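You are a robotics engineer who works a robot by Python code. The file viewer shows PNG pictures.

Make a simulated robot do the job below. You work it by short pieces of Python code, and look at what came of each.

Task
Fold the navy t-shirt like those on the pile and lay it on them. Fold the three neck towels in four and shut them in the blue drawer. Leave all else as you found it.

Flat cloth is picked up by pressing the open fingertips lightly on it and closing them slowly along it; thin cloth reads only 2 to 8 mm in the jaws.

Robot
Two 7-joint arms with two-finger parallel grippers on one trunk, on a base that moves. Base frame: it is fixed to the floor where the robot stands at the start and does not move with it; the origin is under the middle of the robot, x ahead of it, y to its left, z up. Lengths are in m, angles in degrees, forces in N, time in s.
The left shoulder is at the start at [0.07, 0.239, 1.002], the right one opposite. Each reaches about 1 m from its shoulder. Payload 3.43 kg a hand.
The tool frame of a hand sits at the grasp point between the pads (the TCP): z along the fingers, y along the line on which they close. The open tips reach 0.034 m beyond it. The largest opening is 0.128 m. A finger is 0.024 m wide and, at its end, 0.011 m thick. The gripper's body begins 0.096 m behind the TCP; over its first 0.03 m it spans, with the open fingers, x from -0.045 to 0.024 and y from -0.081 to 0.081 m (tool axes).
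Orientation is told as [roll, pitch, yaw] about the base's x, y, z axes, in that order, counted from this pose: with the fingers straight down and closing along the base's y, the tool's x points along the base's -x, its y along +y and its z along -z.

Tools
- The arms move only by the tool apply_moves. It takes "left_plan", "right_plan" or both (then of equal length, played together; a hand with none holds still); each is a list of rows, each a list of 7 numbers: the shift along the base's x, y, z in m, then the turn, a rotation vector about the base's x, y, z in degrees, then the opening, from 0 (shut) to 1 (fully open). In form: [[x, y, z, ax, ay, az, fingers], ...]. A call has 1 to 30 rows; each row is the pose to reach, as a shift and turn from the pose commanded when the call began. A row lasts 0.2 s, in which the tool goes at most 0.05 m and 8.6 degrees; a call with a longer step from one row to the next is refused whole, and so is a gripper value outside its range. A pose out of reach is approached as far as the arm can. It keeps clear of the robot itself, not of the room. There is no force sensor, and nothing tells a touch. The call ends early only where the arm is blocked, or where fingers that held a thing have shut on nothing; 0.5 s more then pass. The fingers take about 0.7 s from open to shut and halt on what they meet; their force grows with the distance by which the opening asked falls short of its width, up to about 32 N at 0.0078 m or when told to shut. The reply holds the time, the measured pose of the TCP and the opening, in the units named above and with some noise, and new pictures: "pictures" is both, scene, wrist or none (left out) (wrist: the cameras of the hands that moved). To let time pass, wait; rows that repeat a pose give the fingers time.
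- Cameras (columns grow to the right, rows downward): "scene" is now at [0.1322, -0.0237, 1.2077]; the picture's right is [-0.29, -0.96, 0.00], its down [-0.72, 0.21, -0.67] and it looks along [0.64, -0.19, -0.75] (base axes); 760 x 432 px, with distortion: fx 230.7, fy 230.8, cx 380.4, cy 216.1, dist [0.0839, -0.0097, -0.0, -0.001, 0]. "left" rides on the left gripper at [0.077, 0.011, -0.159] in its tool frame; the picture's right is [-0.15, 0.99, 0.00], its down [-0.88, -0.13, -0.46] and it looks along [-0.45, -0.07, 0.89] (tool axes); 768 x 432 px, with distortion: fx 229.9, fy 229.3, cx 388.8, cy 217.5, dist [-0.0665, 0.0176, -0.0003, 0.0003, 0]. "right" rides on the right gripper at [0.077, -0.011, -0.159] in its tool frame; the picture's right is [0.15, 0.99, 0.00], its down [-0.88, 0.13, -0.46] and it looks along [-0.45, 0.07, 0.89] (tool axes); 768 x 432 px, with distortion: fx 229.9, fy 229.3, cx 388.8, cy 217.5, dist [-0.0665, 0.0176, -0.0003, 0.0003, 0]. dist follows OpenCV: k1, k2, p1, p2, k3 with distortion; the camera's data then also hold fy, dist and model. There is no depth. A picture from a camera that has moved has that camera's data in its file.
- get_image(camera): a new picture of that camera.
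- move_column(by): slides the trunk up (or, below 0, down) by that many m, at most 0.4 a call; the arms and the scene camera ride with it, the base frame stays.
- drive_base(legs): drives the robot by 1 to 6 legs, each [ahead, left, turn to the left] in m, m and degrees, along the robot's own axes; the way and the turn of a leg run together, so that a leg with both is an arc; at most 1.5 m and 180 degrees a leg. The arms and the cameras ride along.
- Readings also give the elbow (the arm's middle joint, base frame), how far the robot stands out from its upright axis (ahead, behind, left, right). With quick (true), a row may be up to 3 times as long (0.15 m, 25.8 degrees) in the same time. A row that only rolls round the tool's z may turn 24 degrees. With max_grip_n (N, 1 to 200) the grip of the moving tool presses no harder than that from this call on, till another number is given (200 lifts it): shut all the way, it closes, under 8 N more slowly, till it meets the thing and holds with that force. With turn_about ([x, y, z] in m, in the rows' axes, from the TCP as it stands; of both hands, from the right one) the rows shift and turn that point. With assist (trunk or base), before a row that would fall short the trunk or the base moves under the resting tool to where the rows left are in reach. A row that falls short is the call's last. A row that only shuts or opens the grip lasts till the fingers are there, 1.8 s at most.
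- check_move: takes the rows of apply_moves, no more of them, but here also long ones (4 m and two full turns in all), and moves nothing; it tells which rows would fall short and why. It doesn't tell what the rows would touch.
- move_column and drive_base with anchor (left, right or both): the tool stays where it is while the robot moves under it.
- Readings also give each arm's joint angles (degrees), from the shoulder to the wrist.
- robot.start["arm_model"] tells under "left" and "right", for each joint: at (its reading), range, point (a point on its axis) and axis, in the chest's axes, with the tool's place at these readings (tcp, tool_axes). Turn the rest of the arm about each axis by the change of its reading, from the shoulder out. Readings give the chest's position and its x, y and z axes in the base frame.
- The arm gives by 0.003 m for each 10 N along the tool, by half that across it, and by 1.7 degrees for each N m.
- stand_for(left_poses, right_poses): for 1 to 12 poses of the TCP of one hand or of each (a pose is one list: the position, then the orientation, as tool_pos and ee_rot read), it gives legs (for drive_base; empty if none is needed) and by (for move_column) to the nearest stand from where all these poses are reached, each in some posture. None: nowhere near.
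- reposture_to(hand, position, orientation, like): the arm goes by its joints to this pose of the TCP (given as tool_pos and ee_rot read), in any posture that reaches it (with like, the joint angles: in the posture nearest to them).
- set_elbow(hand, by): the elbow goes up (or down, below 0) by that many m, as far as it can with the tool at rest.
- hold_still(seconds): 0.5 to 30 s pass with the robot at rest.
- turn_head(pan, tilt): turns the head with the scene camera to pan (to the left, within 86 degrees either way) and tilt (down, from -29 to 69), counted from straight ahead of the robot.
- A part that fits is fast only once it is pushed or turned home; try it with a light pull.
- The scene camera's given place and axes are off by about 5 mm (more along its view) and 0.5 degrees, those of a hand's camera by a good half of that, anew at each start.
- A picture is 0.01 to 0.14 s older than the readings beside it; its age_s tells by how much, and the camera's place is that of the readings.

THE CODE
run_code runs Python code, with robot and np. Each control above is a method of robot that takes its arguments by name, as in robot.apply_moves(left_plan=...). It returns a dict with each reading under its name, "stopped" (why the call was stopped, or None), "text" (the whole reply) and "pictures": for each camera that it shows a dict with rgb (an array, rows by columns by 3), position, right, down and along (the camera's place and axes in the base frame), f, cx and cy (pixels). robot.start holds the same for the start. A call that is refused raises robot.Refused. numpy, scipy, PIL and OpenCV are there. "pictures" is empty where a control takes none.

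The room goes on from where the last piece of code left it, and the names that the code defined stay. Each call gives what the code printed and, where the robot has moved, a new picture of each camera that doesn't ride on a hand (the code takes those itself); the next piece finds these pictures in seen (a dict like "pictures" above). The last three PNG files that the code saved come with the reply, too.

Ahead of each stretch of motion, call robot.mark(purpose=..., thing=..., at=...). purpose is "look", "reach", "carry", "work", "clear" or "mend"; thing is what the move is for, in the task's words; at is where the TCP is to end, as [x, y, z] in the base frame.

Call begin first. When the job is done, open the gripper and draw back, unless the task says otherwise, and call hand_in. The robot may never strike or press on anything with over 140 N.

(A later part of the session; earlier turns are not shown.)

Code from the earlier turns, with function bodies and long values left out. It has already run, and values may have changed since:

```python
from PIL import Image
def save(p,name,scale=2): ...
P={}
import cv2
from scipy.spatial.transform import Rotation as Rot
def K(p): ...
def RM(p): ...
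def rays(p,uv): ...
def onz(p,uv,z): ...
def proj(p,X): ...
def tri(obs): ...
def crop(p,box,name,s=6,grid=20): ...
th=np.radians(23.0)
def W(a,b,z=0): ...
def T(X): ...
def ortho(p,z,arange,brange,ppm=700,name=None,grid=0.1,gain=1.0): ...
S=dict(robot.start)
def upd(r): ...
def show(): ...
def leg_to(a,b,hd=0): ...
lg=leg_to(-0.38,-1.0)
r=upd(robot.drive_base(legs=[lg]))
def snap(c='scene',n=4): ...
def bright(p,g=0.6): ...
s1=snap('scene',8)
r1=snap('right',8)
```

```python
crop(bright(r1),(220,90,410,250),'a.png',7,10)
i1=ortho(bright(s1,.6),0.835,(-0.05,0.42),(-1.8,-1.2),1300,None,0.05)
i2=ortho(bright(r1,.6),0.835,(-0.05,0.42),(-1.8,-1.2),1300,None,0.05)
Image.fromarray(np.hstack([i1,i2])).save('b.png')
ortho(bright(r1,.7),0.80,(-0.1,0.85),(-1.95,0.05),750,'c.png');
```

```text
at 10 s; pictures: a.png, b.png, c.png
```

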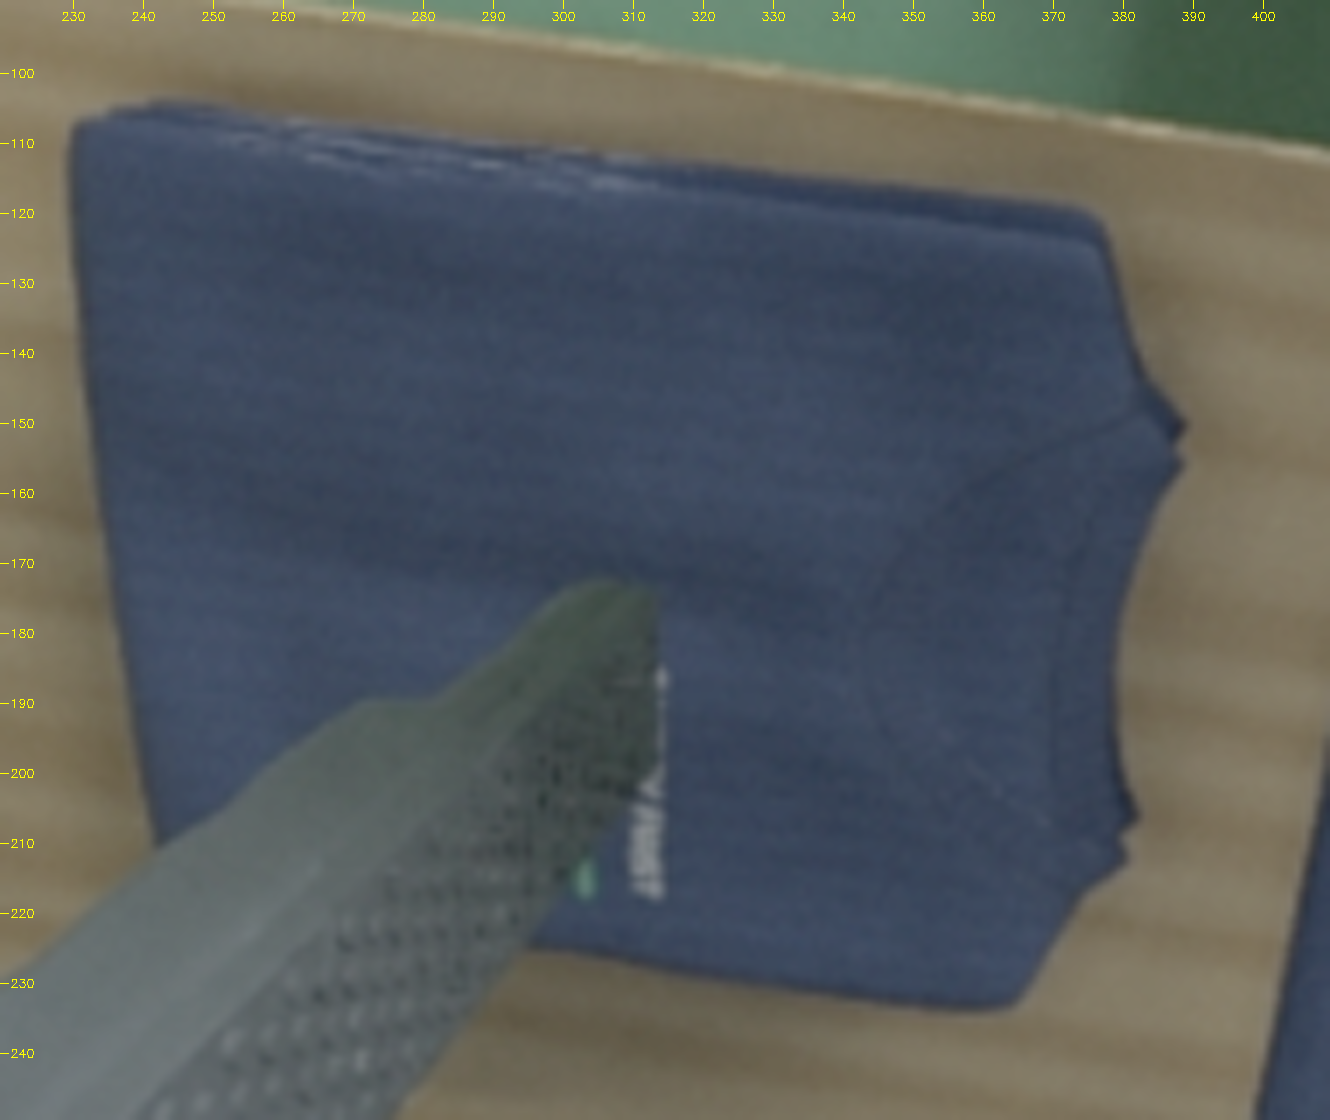

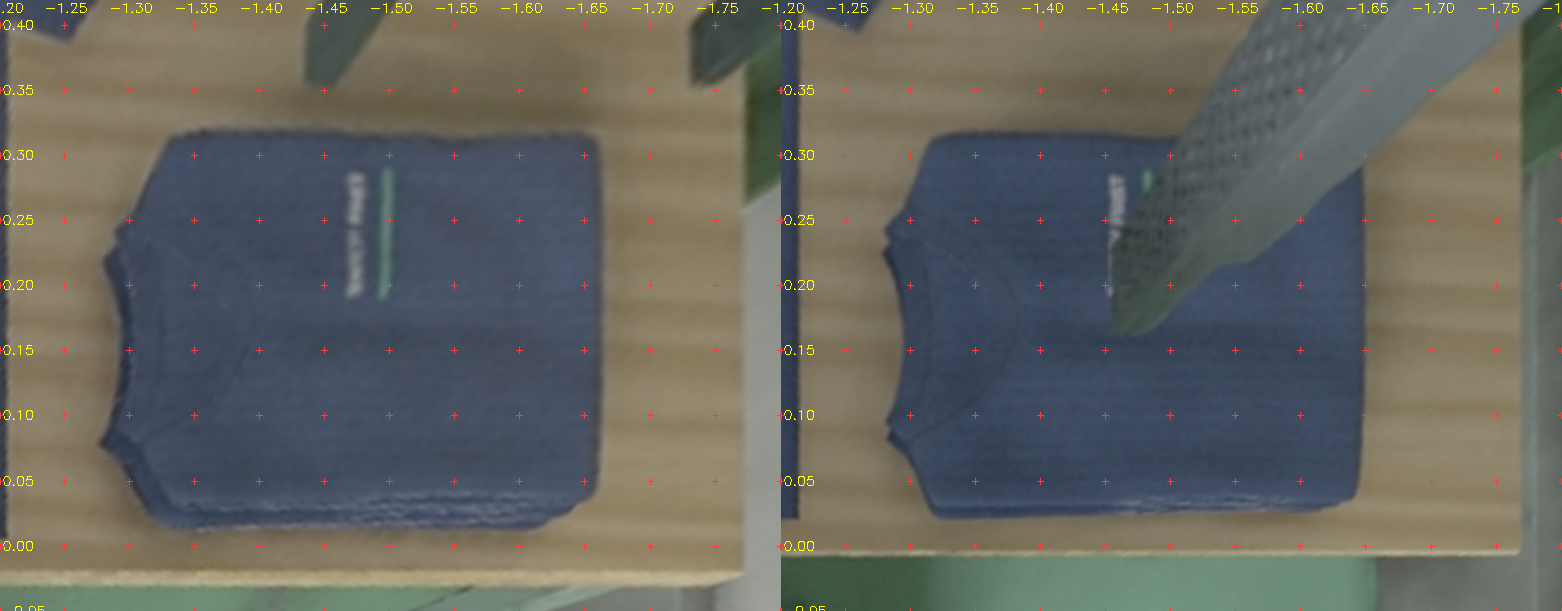

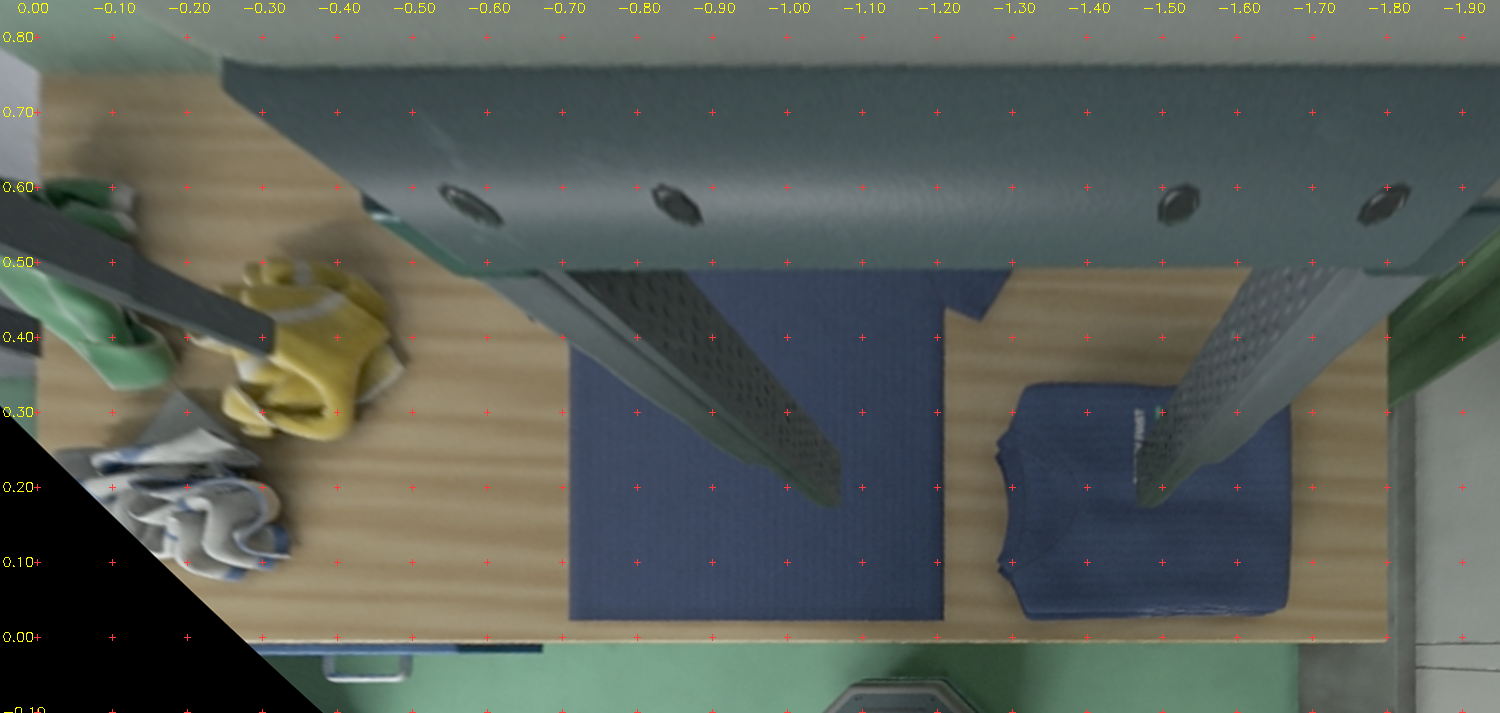

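```python
from scipy.spatial.transform import Slerp
from scipy.interpolate import PchipInterpolator
R0=Rot.from_matrix(np.diag([-1,1,-1.])); RT=Rot.from_euler('z',th)
TIP=0.034; WMAX=0.128
def ori(yaw=0,fwd=0,left=0):
    """table-frame orientation: hand yawed, then the fingers swung to point forward (+a) / left (+b) by these angles"""
    return Rot.from_rotvec(np.radians([left,-fwd,0]))*Rot.from_euler('z',yaw,degrees=True)*R0
def meas(h):
    p=T(np.array(S[h+'_tool_pos'])); R=RT.inv()*Rot.from_euler('xyz',S[h+'_ee_rot'],degrees=True)*R0
    return (p+R.apply([0,0,TIP]),R,S[h+'_gripper_width'])
CMD={}
def sync(hs=('left','right')):
    for h in hs:
        p,R,w=meas(h); CMD[h]=(p,R,CMD[h][2] if h in CMD else w)
sync()
def tcp(pose): return pose[0]-pose[1].apply([0,0,TIP])
def row(pose,ref):
    d=RT.apply(tcp(pose)-tcp(ref)); rv=(RT*pose[1]*ref[1].inv()*RT.inv()).as_rotvec(degrees=True)
    return [float(x) for x in d]+[float(x) for x in rv]+[float(np.clip(pose[2]/WMAX,0,1))]
def PS(p,R,w): return (np.array(p,float),R,float(w))
def base_now():
    x,y,hd=S['robot x, y, heading']; t=T(np.array([x,y,0])); return (t[0],t[1],hd-np.degrees(th),S['chest position'][2])
def virt(pose,st):
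    """pose as it would be seen from stand st=(a,b,hd,chest z), put relative to the present stand"""
    a,b,hd,cz=base_now(); Q=Rot.from_euler('z',hd-st[2],degrees=True)
    p=Q.apply(pose[0]-[st[0],st[1],st[3]])+[a,b,cz]
    return (p,Q*pose[1],pose[2])
def check(Lp=None,Rp=None,st=None):
    kw={}
    for h,ps in(('left',Lp),('right',Rp)):
        if ps is not None: kw[h+'_plan']=[row(virt(p,st) if st else p,CMD[h]) for p in ps]
    try: return robot.check_move(**kw)
    except robot.Refused as e: return {'text':'REFUSED '+str(e)}
def arc(a,b0,bf,z0,yaw,fwd,lean,n=4):
    r=abs(b0-bf); s=np.sign(bf-b0); out=[]
    for t in np.linspace(0,1,n+1):
        out.append(PS([a,bf-s*r*np.cos(np.pi*t),z0+0.8*r*np.sin(np.pi*t)+0.008*t],ori(yaw,fwd,-s*lean*t),0))
    return out
far=arc(0.535,-0.647,-0.821,0.80,0,25,30); near=arc(0.045,-0.755,-0.821,0.80,0,-10,25)
up=lambda p,dz=0.1:(p[0]+[0,0,dz],p[1],p[2])
r=check([up(far[0])]+far,[up(near[0])]+near,(-0.24,-0.93,-10,1.30)); print(r)
r=check([up(near[0])]+near,[up(far[0])]+far,(-0.24,-0.78,10,1.30)); print(r['text'])
```

```text
{'stopped': None, 'text': 'every row is in reach', 'every row is in reach': '', 'pictures': {}}
left hand would fall short: row 6 (row 6: the arm would meet the robot's body; short by 0.016 m and 2.0 degrees; no clear posture reaches the last pose from here; it does with the base -0.1 m ahead and 0.0 to the left; it does with the tool turned by [-14.0, -4.0, 2.0] degrees about the base axes; with assist the robot looks for a place from which the rows are in reach)
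at 10 s; pictures: scene
```

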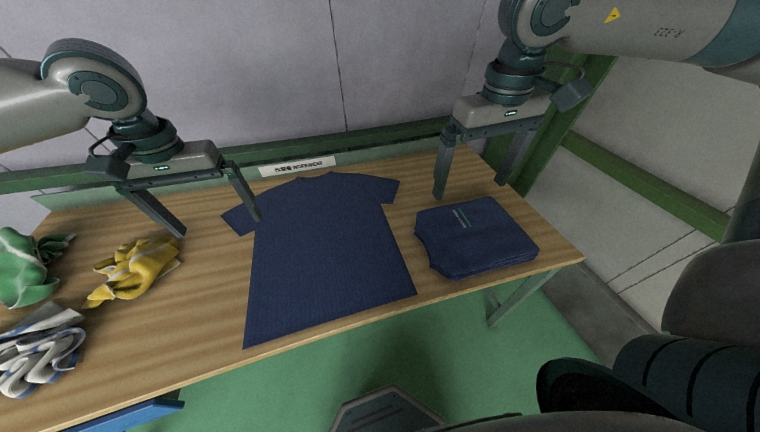

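```python
for st in [(-0.22,-0.961,0,1.30),(-0.24,-0.961,0,1.30),(-0.20,-0.961,0,1.30),(-0.22,-0.961,0,1.22),(-0.22,-0.961,-12,1.30),(-0.22,-0.961,-18,1.30)]:
  for fw,nf in[(25,-10),(15,0),(0,0)]:
    far=arc(0.535,-0.647,-0.821,0.80,0,fw,30); near=arc(0.045,-0.755,-0.821,0.80,0,nf,25)
    far[-1]=(far[-1][0],ori(0,25,30),0); far[-2]=(far[-2][0],ori(0,25,22),0);far[-3]=(far[-3][0],ori(0,20,15),0)
    r=check([up(far[0])]+far,[up(near[0])]+near,st); print(st,fw,nf,r['text'][:200])
```

```text
(-0.22, -0.961, 0, 1.3) 25 -10 every row is in reach
(-0.22, -0.961, 0, 1.3) 15 0 every row is in reach
(-0.22, -0.961, 0, 1.3) 0 0 every row is in reach
(-0.24, -0.961, 0, 1.3) 25 -10 left hand would fall short: row 6 (row 6: the arm would meet the robot's body; short by 0.011 m and 1.0 degrees; the last pose is in reach with the trunk moved by -0.05 m; with assist the robot looks 
(-0.24, -0.961, 0, 1.3) 15 0 left hand would fall short: row 6 (row 6: the arm would meet the robot's body; short by 0.011 m and 1.0 degrees; the last pose is in reach with the trunk moved by -0.05 m; with assist the robot looks 
(-0.24, -0.961, 0, 1.3) 0 0 left hand would fall short: row 6 (row 6: the arm would meet the robot's body; short by 0.011 m and 1.0 degrees; the last pose is in reach with the trunk moved by -0.05 m; with assist the robot looks 
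(-0.2, -0.961, 0, 1.3) 25 -10 every row is in reach
(-0.2, -0.961, 0, 1.3) 15 0 every row is in reach
(-0.2, -0.961, 0, 1.3) 0 0 every row is in reach
(-0.22, -0.961, 0, 1.22) 25 -10 every row is in reach
(-0.22, -0.961, 0, 1.22) 15 0 every row is in reach
(-0.22, -0.961, 0, 1.22) 0 0 every row is in reach
(-0.22, -0.961, -12, 1.3) 25 -10 right hand would fall short: row 1, 2 (row 1: the arm would meet the robot's body; short by 0.022 m and 1.0 degrees; another posture of the arm reaches the last pose; with assist the robot looks for a
(-0.22, -0.961, -12, 1.3) 15 0 right hand would fall short: row 1, 2, 3 (row 1: the arm would meet the robot's body; short by 0.042 m and 1.0 degrees; another posture of the arm reaches the last pose; with assist the robot looks fo
(-0.22, -0.961, -12, 1.3) 0 0 right hand would fall short: row 1, 2, 3 (row 1: the arm would meet the robot's body; short by 0.042 m and 1.0 degrees; another posture of the arm reaches the last pose; with assist the robot looks fo
(-0.22, -0.961, -18, 1.3) 25 -10 right hand would fall short: row 1, 2, 3 (row 1: the arm would meet the robot's body; short by 0.062 m and 1.0 degrees; another posture of the arm reaches the last pose; with assist the robot looks fo
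(-0.22, -0.961, -18, 1.3) 15 0 right hand would fall short: row 1, 2, 3, 4, 5 (row 1: the arm would meet the robot's body; short by 0.149 m and 4.0 degrees; another posture of the arm reaches the last pose; with assist the robot lo
(-0.22, -0.961, -18, 1.3) 0 0 right hand would fall short: row 1, 2, 3, 4, 5 (row 1: the arm would meet the robot's body; short by 0.149 m and 4.0 degrees; another posture of the arm reaches the last pose; with assist the robot lo
at 10 s; pictures: scene
```

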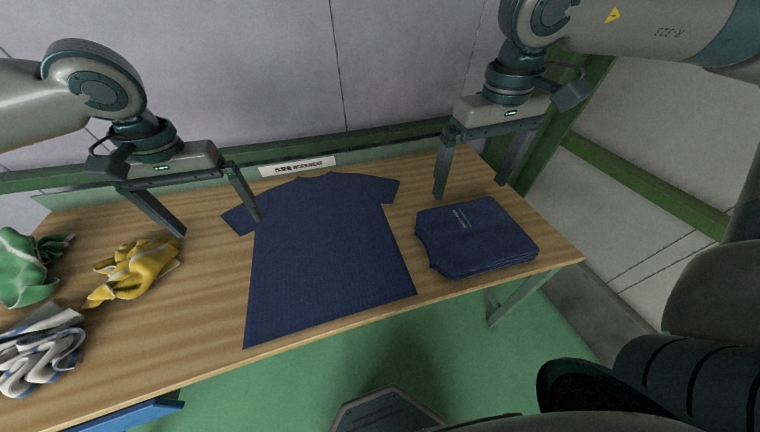

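```python
def dense(ways,step=0.04,dang=7.0,ease=0.25,nmin=2,wts=None):
    hs=list(ways); m=len(ways[hs[0]])
    seg=np.zeros(m-1)
    for h in hs:
        w=ways[h]
        for i in range(m-1):
            seg[i]=max(seg[i],np.linalg.norm(tcp(w[i+1])-tcp(w[i]))/step,np.linalg.norm(w[i+1][0]-w[i][0])/step,np.degrees((w[i+1][1]*w[i][1].inv()).magnitude())/dang,abs(w[i+1][2]-w[i][2])/0.03,0.05)
    if wts is not None: seg=seg*np.array(wts)
    s=np.r_[0,np.cumsum(seg)]
    fs={}
    for h in hs:
        w=ways[h]; q=[x[1].as_quat() for x in w]
        for i in range(1,m):
            if q[i]@q[i-1]<0: q[i]=-q[i]
        fs[h]=PchipInterpolator(s,np.array([np.r_[x[0],qq,x[2]] for x,qq in zip(w,q)]))
    N=max(nmin,int(np.ceil(s[-1])))
    while True:
        v=np.ones(N)
        if ease and N>=4: v[0]=0.55; v[-1]=0.35; v[-2]=0.75
        u=np.cumsum(v)/v.sum()*s[-1]
        out={h:[(y[:3],Rot.from_quat(y[3:7]),y[7]) for y in fs[h](u)] for h in hs}
        ok=True
        for h in hs:
            pp=[ways[h][0]]+out[h]
            for a_,b_ in zip(pp[:-1],pp[1:]):
                if np.linalg.norm(tcp(a_)-tcp(b_))>min(0.0485,step*1.25) or np.degrees((a_[1]*b_[1].inv()).magnitude())>8.3: ok=False
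        if ok: return out
        N+=1
def play(out,dry=False,**kw):
    hs=list(out); N=len(out[hs[0]])
    if dry:
        idx=np.unique(np.linspace(0,N-1,min(N,30)).round().astype(int))
        r=check(*[[out[h][i] for i in idx] if h in out else None for h in('left','right')]); print(N,'rows:',r['text']); return r
    nc=int(np.ceil(N/30)); cuts=np.linspace(0,N,nc+1).round().astype(int)
    for i0,i1 in zip(cuts[:-1],cuts[1:]):
        r=upd(robot.apply_moves(**{h+'_plan':[row(p,CMD[h]) for p in out[h][i0:i1]] for h in hs},**kw))
        for h in hs: CMD[h]=out[h][i1-1]
        err=max(np.linalg.norm(tcp(meas(h))-tcp(CMD[h])) for h in hs)
        if r['stopped'] or err>0.012 or 'short' in r['text']:
            print('!!',err,r['text']); sync(hs); r['bad']=True; return r
    return r
def go(L=None,R=None,dry=False,step=0.04,dang=7.0,nmin=2,wts=None,safe=True,**kw):
    ways={h:[CMD[h]]+list(w) for h,w in(('left',L),('right',R)) if w is not None}
    out=dense(ways,step,dang,nmin=nmin,wts=wts)
    if dry: return play(out,True)
    if safe:
        N=len(out[list(out)[0]]); idx=np.unique(np.linspace(0,N-1,min(N,30)).round().astype(int))
        c=check(*[[out[h][i] for i in idx] if h in out else None for h in('left','right')])
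        if 'every row is in reach' not in c['text']: raise RuntimeError('%d rows: '%N+c['text'])
    return play(out,**kw)
def mark(purpose,thing,p): robot.mark(purpose=purpose,thing=thing,at=[float(x) for x in W(*(tcp(p) if isinstance(p,tuple) else p))])
def st():
    for h in('left','right'):
        p,R,w=meas(h); print(h,'tip',p,'cmd-meas mm',np.round((CMD[h][0]-p)*1000,1),'dir',R.apply([0,0,1]).round(2),'w',w,'j',S[h+'_joint angles'])
    print('base',np.round(base_now(),3),'t',S['time_s'],'stopped',S['stopped'])
def drive(a,b,hd=0,**kw):
    r=upd(robot.drive_base(legs=[leg_to(a,b,hd)],**kw)); sync()
    if r['stopped']: print(r['text'])
    return r
mark('reach','navy t-shirt',[0.33,-0.75,1.15])
drive(-0.21,-0.961,0)
mark('look','navy t-shirt',tcp(CMD['left']))
upd(robot.turn_head(pan=0,tilt=62)); st()
Lp=PS([0.535,-0.627,0.87],ori(0,0,0),0.04); Rp=PS([0.045,-0.74,0.87],ori(0,0,0),0.04)
go([Lp],[PS([0.10,-0.95,0.98],ori(),0.07)],dry=True)
go([PS([0.48,-0.66,0.98],ori(),0.07),Lp],[PS([0.10,-0.92,0.98],ori(),0.07),Rp],dry=True)
s2=snap('scene',4); ortho(bright(s2,.7),0.80,(-0.1,0.85),(-1.7,-0.2),900,'a.png');
```

```text
left tip [ 0.3363 -0.7527  1.1171] cmd-meas mm [-0.8 -0.1  0.6] dir [-0.  0. -1.] w 0.128 j [95.6, 43.7, -83.4, 113.6, 97.8, -98.0, 70.7]
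right tip [ 0.2229 -1.2547  1.1834] cmd-meas mm [-0.9 -0.1  0.5] dir [-0.  0. -1.] w 0.128 j [115.2, 60.4, -92.6, 129.7, -68.1, 96.8, -109.6]
base [-0.209 -0.963  0.1    1.302] t 13.8 stopped None
10 rows: every row is in reach
16 rows: every row is in reach
at 14 s; pictures: scene, a.png
```

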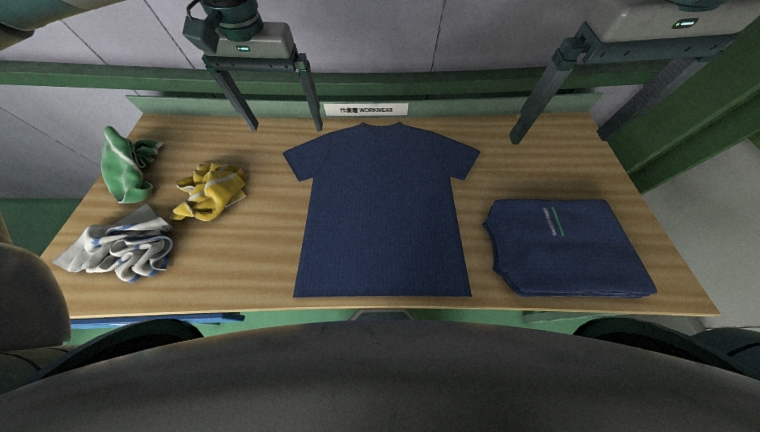

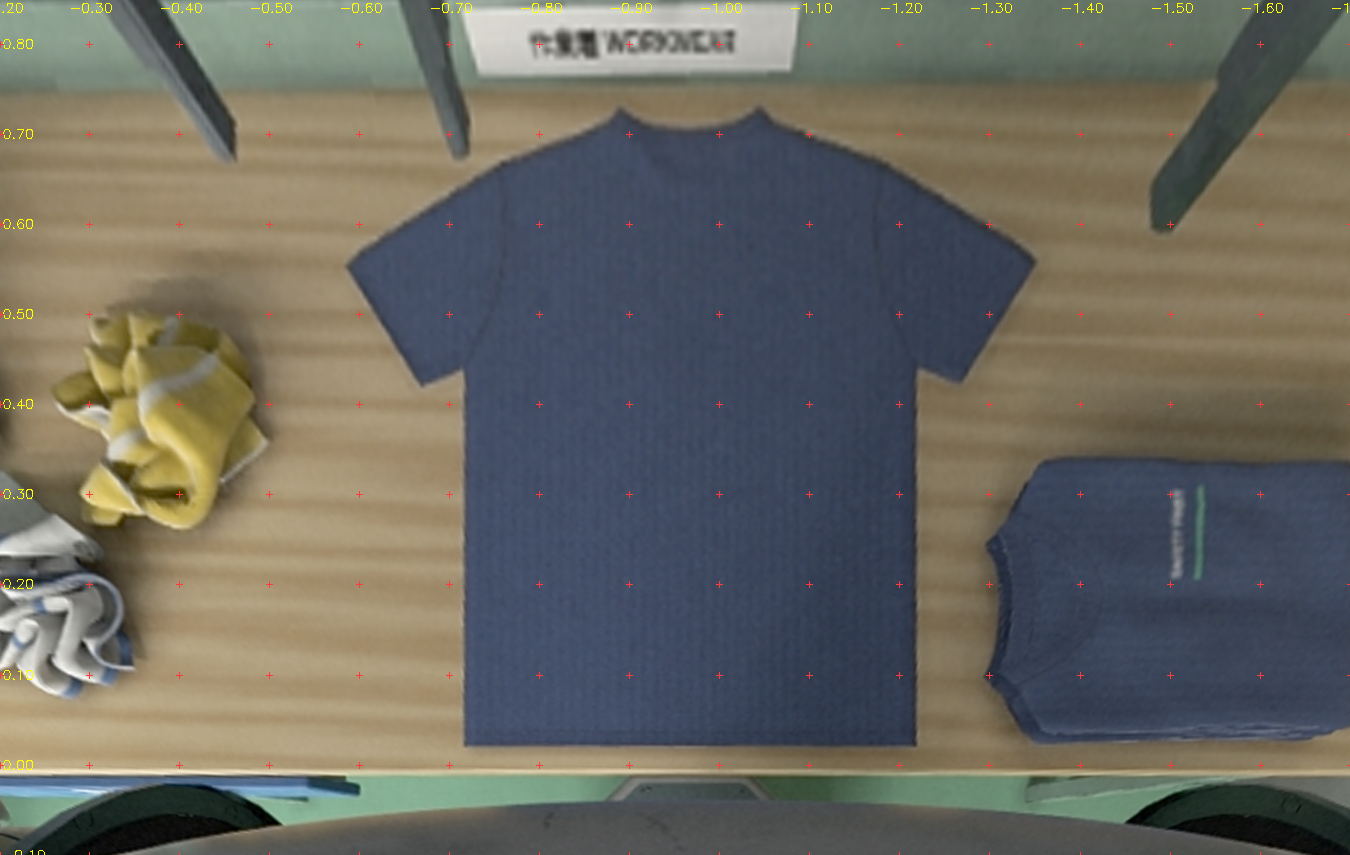

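```python
Lp=PS([0.535,-0.627,0.85],ori(0,0,0),0.04); Rp=PS([0.045,-0.74,0.85],ori(0,0,0),0.04)
mark('reach','navy t-shirt',Lp)
go([PS([0.48,-0.66,0.98],ori(),0.07),Lp],[PS([0.10,-0.92,0.98],ori(),0.07),Rp]); st()
l2=snap('left',3); r2=snap('right',3)
i1=ortho(bright(l2,.7),0.80,(0.38,0.68),(-0.78,-0.48),2000,None,0.02*2.5)
i2=ortho(bright(r2,.7),0.80,(-0.1,0.2),(-0.88,-0.58),2000,None,0.05)
Image.fromarray(np.hstack([i1[:600,:600],i2[:600,:600]])).save('a.png')
Image.fromarray(np.hstack([bright(l2,.7)['rgb'],bright(r2,.7)['rgb']])).save('b.png')
```

```text
left tip [ 0.5347 -0.6265  0.8502] cmd-meas mm [ 0.3 -0.5 -0.2] dir [-0.  0. -1.] w 0.0389 j [75.2, 33.6, -90.1, 59.2, 83.3, -76.6, 26.6]
right tip [ 0.0449 -0.7397  0.8507] cmd-meas mm [ 0.1 -0.3 -0.7] dir [-0. -0. -1.] w 0.0389 j [73.4, -21.4, -109.2, 104.7, -108.6, 81.9, -49.9]
base [-0.209 -0.963  0.1    1.301] t 18.5 stopped None
at 18 s; pictures: scene, a.png, b.png
```

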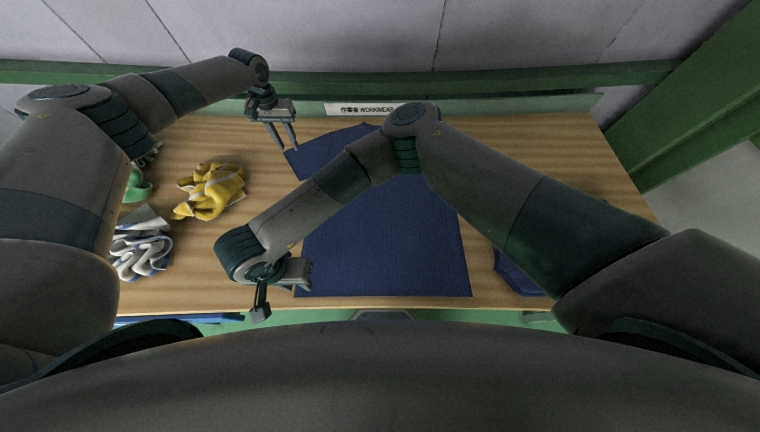

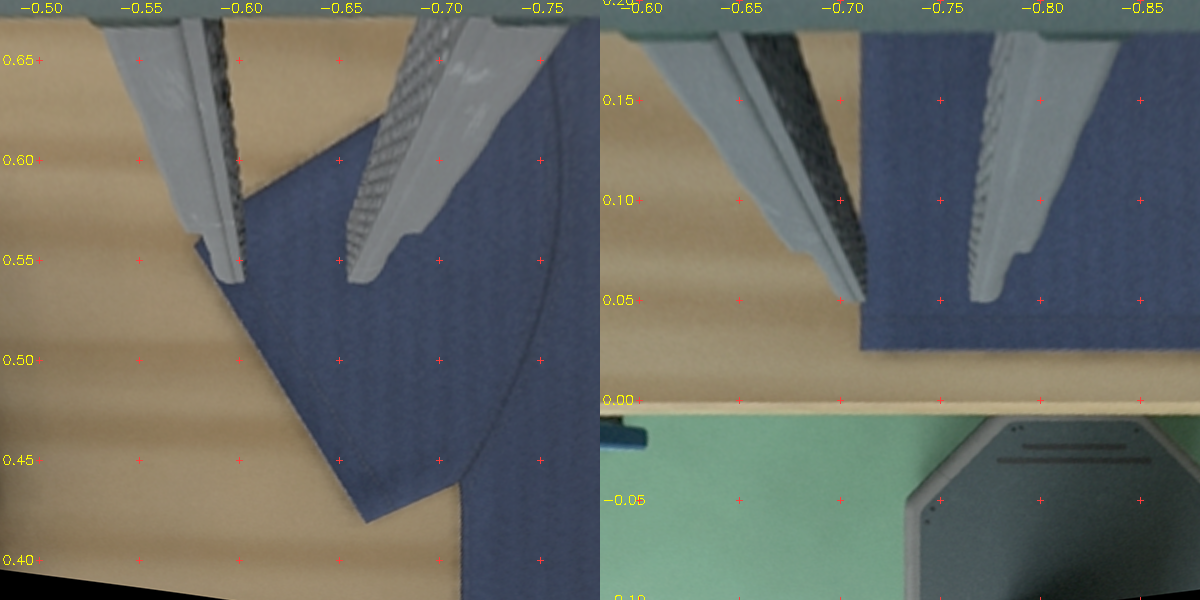

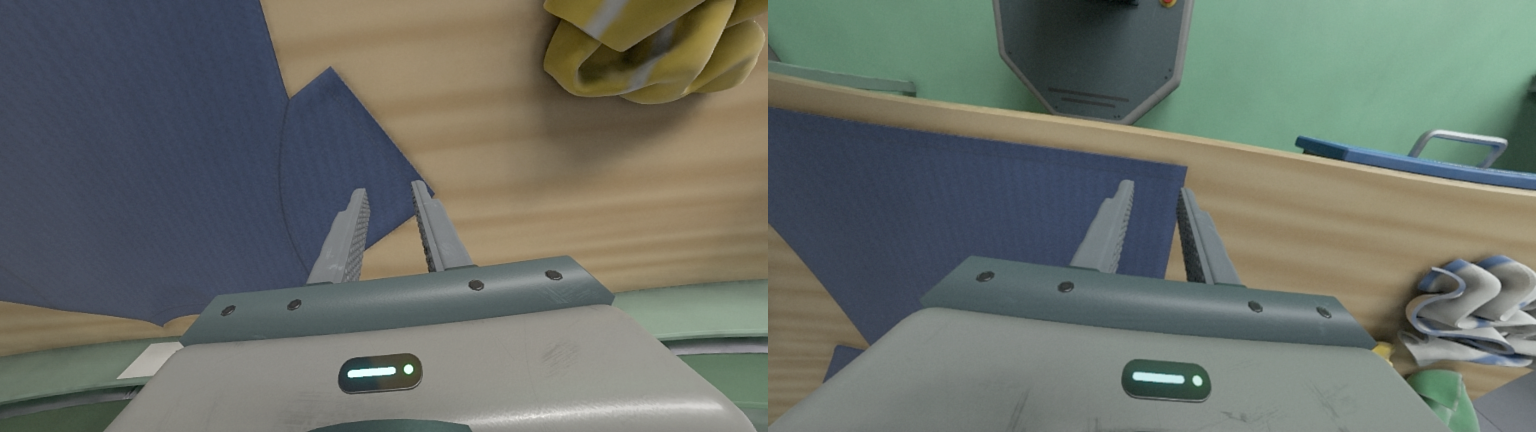

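```python
Lp=PS([0.543,-0.619,0.8005],ori(),0.04); Rp=PS([0.043,-0.740,0.8005],ori(),0.04)
mark('reach','navy t-shirt',Lp)
go([Lp],[Rp],step=0.015); st()
def wr(name='b.png',g=.7,s=1.0,hs=('left','right'),n=2):
    global WL,WR
    ims=[]
    for h in hs:
        p=snap(h,n)
        if h=='left': WL=p
        else: WR=p
        im=bright(p,g)['rgb'][::-1,::-1]
        ims.append(im)
    im=np.hstack(ims)
    if s!=1: im=cv2.resize(im,None,fx=s,fy=s,interpolation=cv2.INTER_CUBIC)
    Image.fromarray(im).save(name)
def tips(name='a.png',g=.7,hs=('left','right')):
    ims=[]
    for h in hs:
        p=WL if h=='left' else WR
        ims.append(cv2.resize(np.ascontiguousarray(bright(p,g)['rgb'][110:290,290:490][::-1,::-1]),None,fx=3.8,fy=3.8,interpolation=cv2.INTER_CUBIC))
    Image.fromarray(np.hstack(ims)).save(name)
wr(); tips()
```

```text
left tip [ 0.5423 -0.6189  0.8038] cmd-meas mm [ 0.7 -0.1 -3.3] dir [-0.  0. -1.] w 0.0389 j [71.5, 29.9, -89.7, 49.8, 83.1, -72.9, 21.0]
right tip [ 0.0419 -0.74    0.8025] cmd-meas mm [ 1.1  0.  -2. ] dir [ 0. -0. -1.] w 0.0389 j [66.3, -20.3, -112.0, 100.7, -114.7, 82.1, -52.8]
base [-0.209 -0.963  0.1    1.303] t 19.9 stopped None
at 20 s; pictures: scene, b.png, a.png
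```

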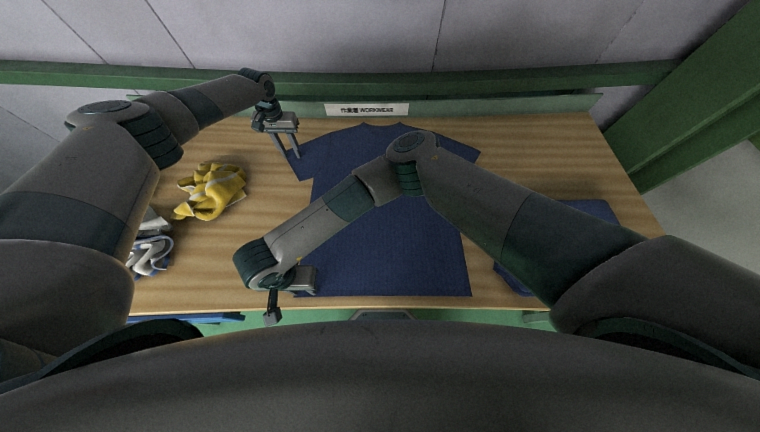

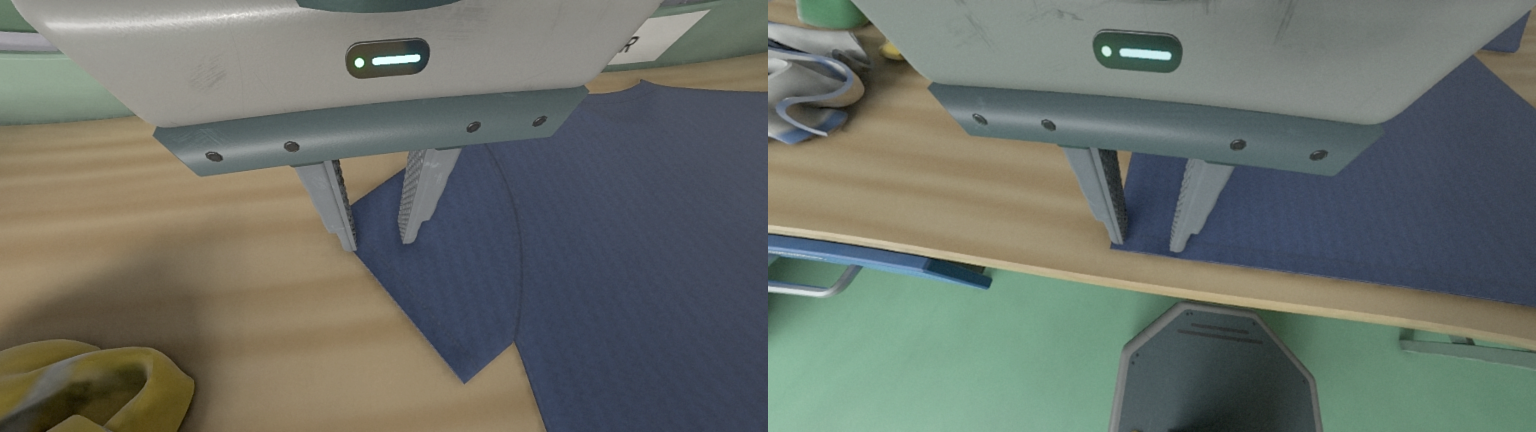

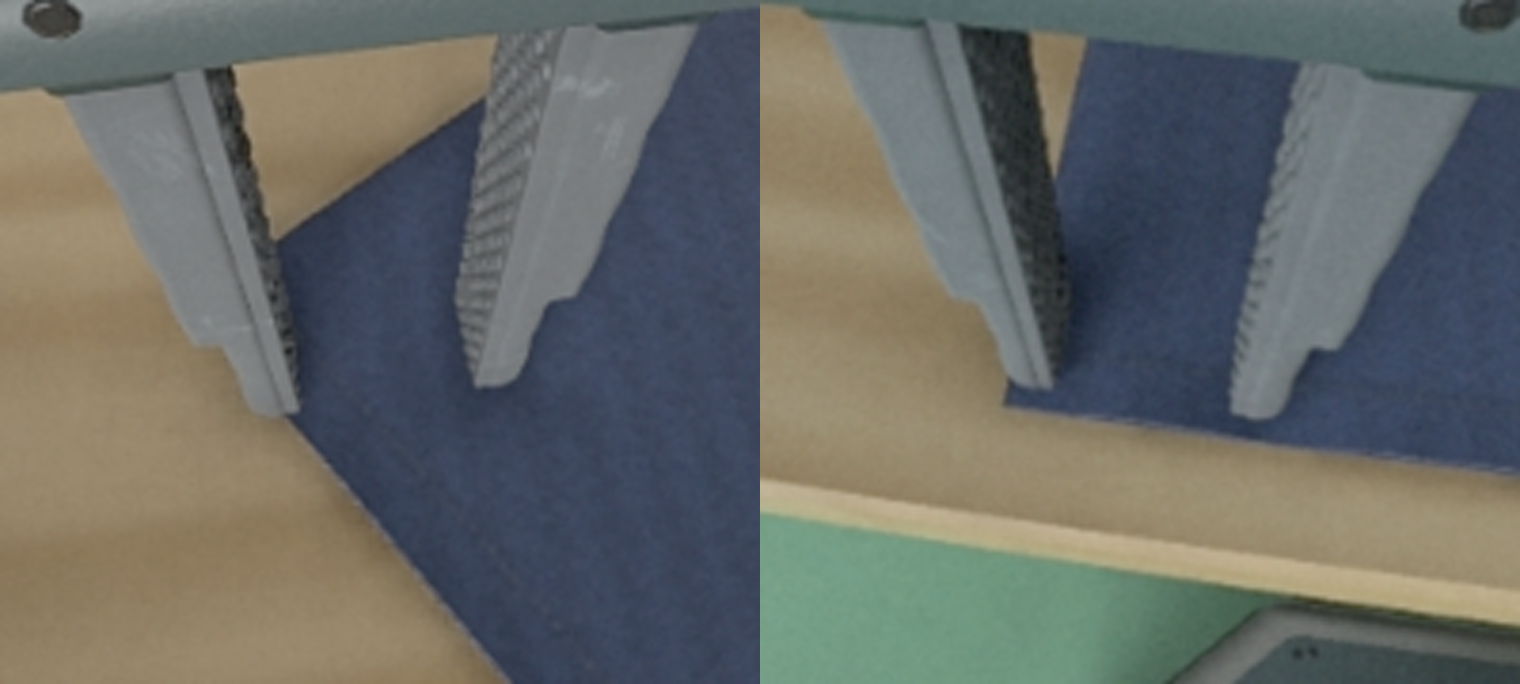

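```python
def lin(ways,n):
    out={}
    for h,(p1) in ways.items():
        p0=CMD[h]; sl=Slerp([0,1],Rot.concatenate([p0[1],p1[1]]))
        out[h]=[(p0[0]+(p1[0]-p0[0])*t,sl(t),p0[2]+(p1[2]-p0[2])*t) for t in np.arange(1,n+1)/n]
    return out
def pinch(shifts,n=6,hold=1,**kw):
    out=lin({h:(CMD[h][0]+np.array(d),CMD[h][1],0.0) for h,d in shifts.items()},n)
    for h in out: out[h]+= [out[h][-1]]*hold
    return play(out,**kw)
mark('work','navy t-shirt',PS([0.543,-0.637,0.801],ori(),0))
pinch({'left':[0,-0.018,0.001],'right':[0,-0.018,0]}); st()
wr(); tips()
```

```text
left tip [ 0.5427 -0.6363  0.804 ] cmd-meas mm [ 0.3 -0.7 -2.5] dir [ 0.  0. -1.] w 0.0034 j [71.4, 29.3, -89.5, 51.6, 82.3, -73.0, 23.6]
right tip [ 0.0425 -0.7567  0.8026] cmd-meas mm [ 0.5 -1.3 -2.1] dir [-0. -0. -1.] w 0.0043 j [66.7, -18.4, -112.4, 103.7, -115.1, 82.1, -51.8]
base [-0.209 -0.963  0.1    1.302] t 21.7 stopped None
at 22 s; pictures: scene, b.png, a.png
```

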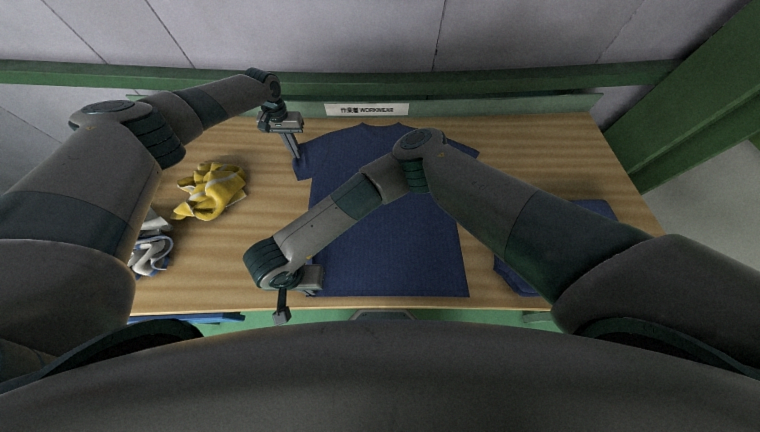

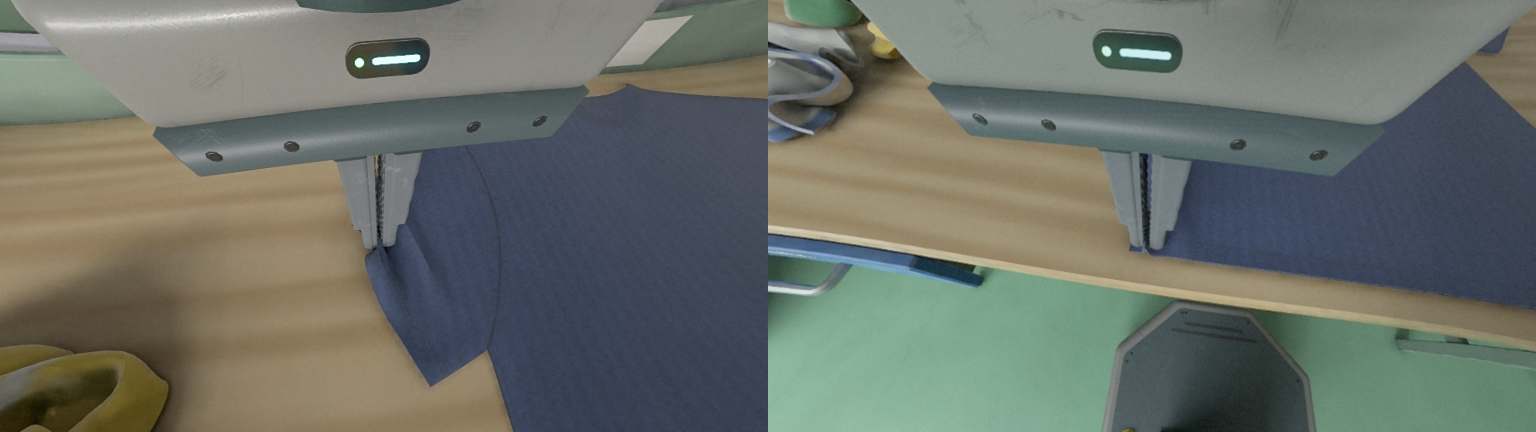

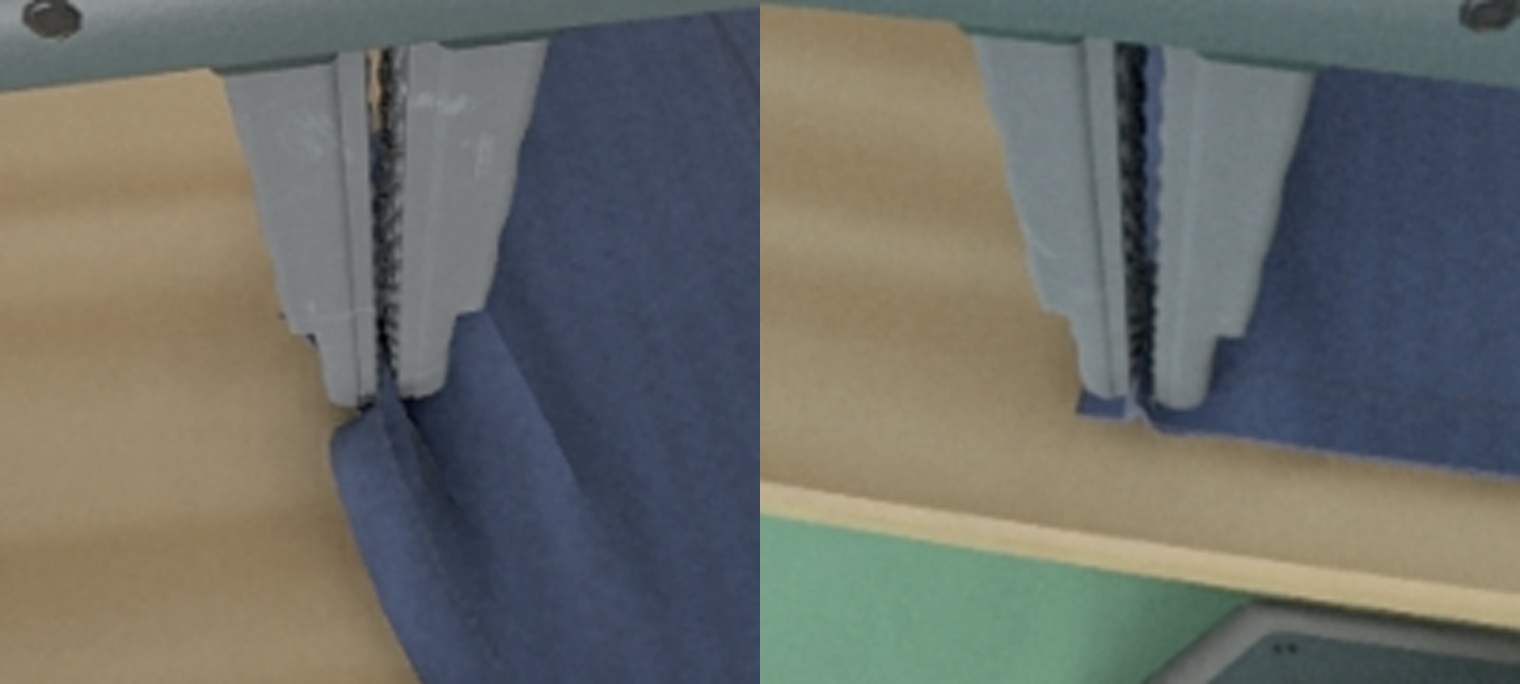

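```python
def arcp(a0,a1,b0,b1,z0,z1,hf,R0_,R1_,ts):
    r=abs(b1-b0)/2; bf=(b0+b1)/2; s=np.sign(b1-b0); sl=Slerp([0,1],Rot.concatenate([R0_,R1_]))
    return [PS([a0+(a1-a0)*t,bf-s*r*np.cos(np.pi*t)*(1-0.12*np.sin(np.pi*t)),z0+(z1-z0)*t+hf*r*np.sin(np.pi*t)],sl(t),0) for t in ts]
ts=np.linspace(0,1,9)[1:]
far=arcp(0.543,0.543,-0.637,-1.000,0.803,0.815,0.82,ori(),ori(0,22,32),ts)
near=arcp(0.043,0.043,-0.757,-0.880,0.803,0.812,0.85,ori(),ori(0,0,32),ts)
go(far,near,dry=True,step=0.03)
mark('work','navy t-shirt',far[-1])
go(far[:6],near[:6],step=0.03); st(); wr()
```

```text
18 rows: left hand would fall short: row 18 (row 18: the arm would meet the robot's body; short by 0.013 m and 1.0 degrees; the last pose is in reach with the trunk moved by -0.1 m; with assist the robot looks for a place from which the rows are in reach)
left tip [ 0.543  -0.9353  0.9172] cmd-meas mm [ 0.  -0.7  0. ] dir [ 0.27  0.4  -0.87] w 0.0032 j [81.6, -1.9, -100.4, 59.3, 62.1, -91.4, 64.9]
right tip [ 0.0427 -0.8574  0.847 ] cmd-meas mm [ 0.3 -0.9 -0.3] dir [ 0.    0.4  -0.91] w 0.0041 j [66.1, 8.1, -113.6, 135.7, -142.3, 72.6, -44.7]
base [-0.209 -0.963  0.1    1.301] t 25.8 stopped None
at 26 s; pictures: scene, b.png
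```

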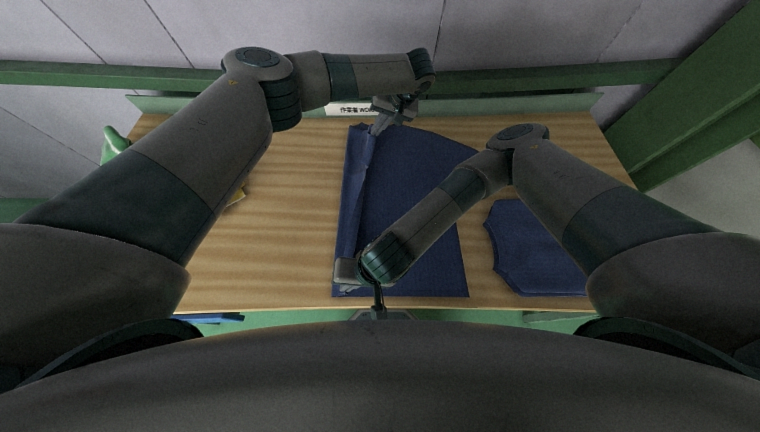

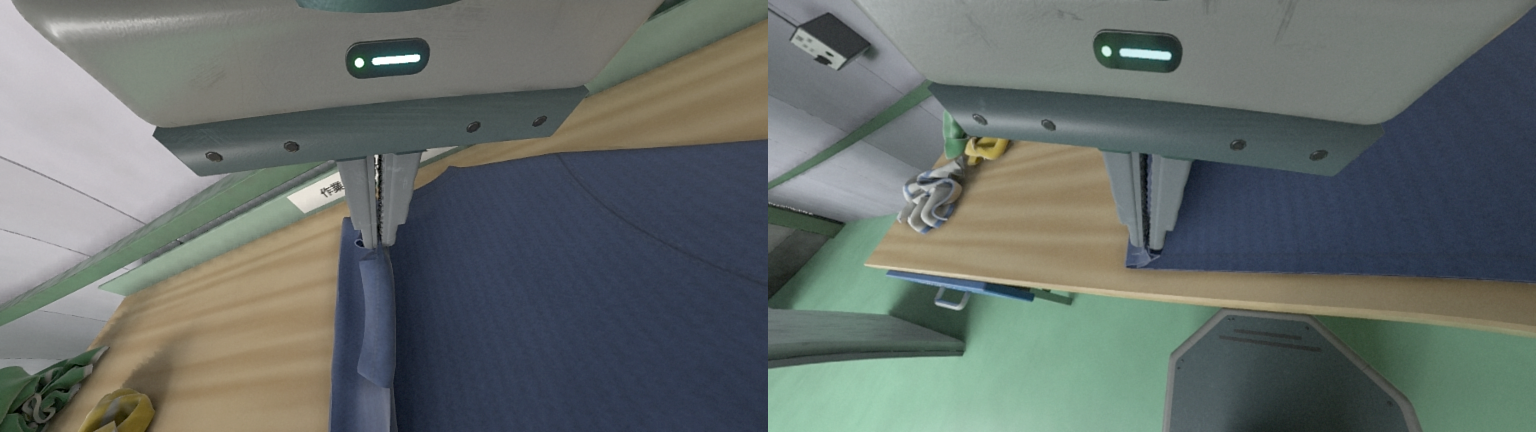

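```python
def top(name='a.png',ar=(-0.05,0.8),br=(-1.5,-0.5),ppm=1000,z=0.803,g=.6,n=3,grid=0.05):
    global SC
    SC=snap('scene',n); return ortho(bright(SC,g),z,ar,br,ppm,name,grid)
top()
i1=ortho(bright(WL,.6),0.803,(0.2,0.8),(-1.2,-0.7),1300,None,0.05)
i2=ortho(bright(WR,.6),0.803,(-0.1,0.5),(-1.2,-0.7),1300,None,0.05)
Image.fromarray(np.hstack([i1[:770],i2[:770]])).save('b.png')
```

```text
at 26 s; pictures: a.png, b.png
```

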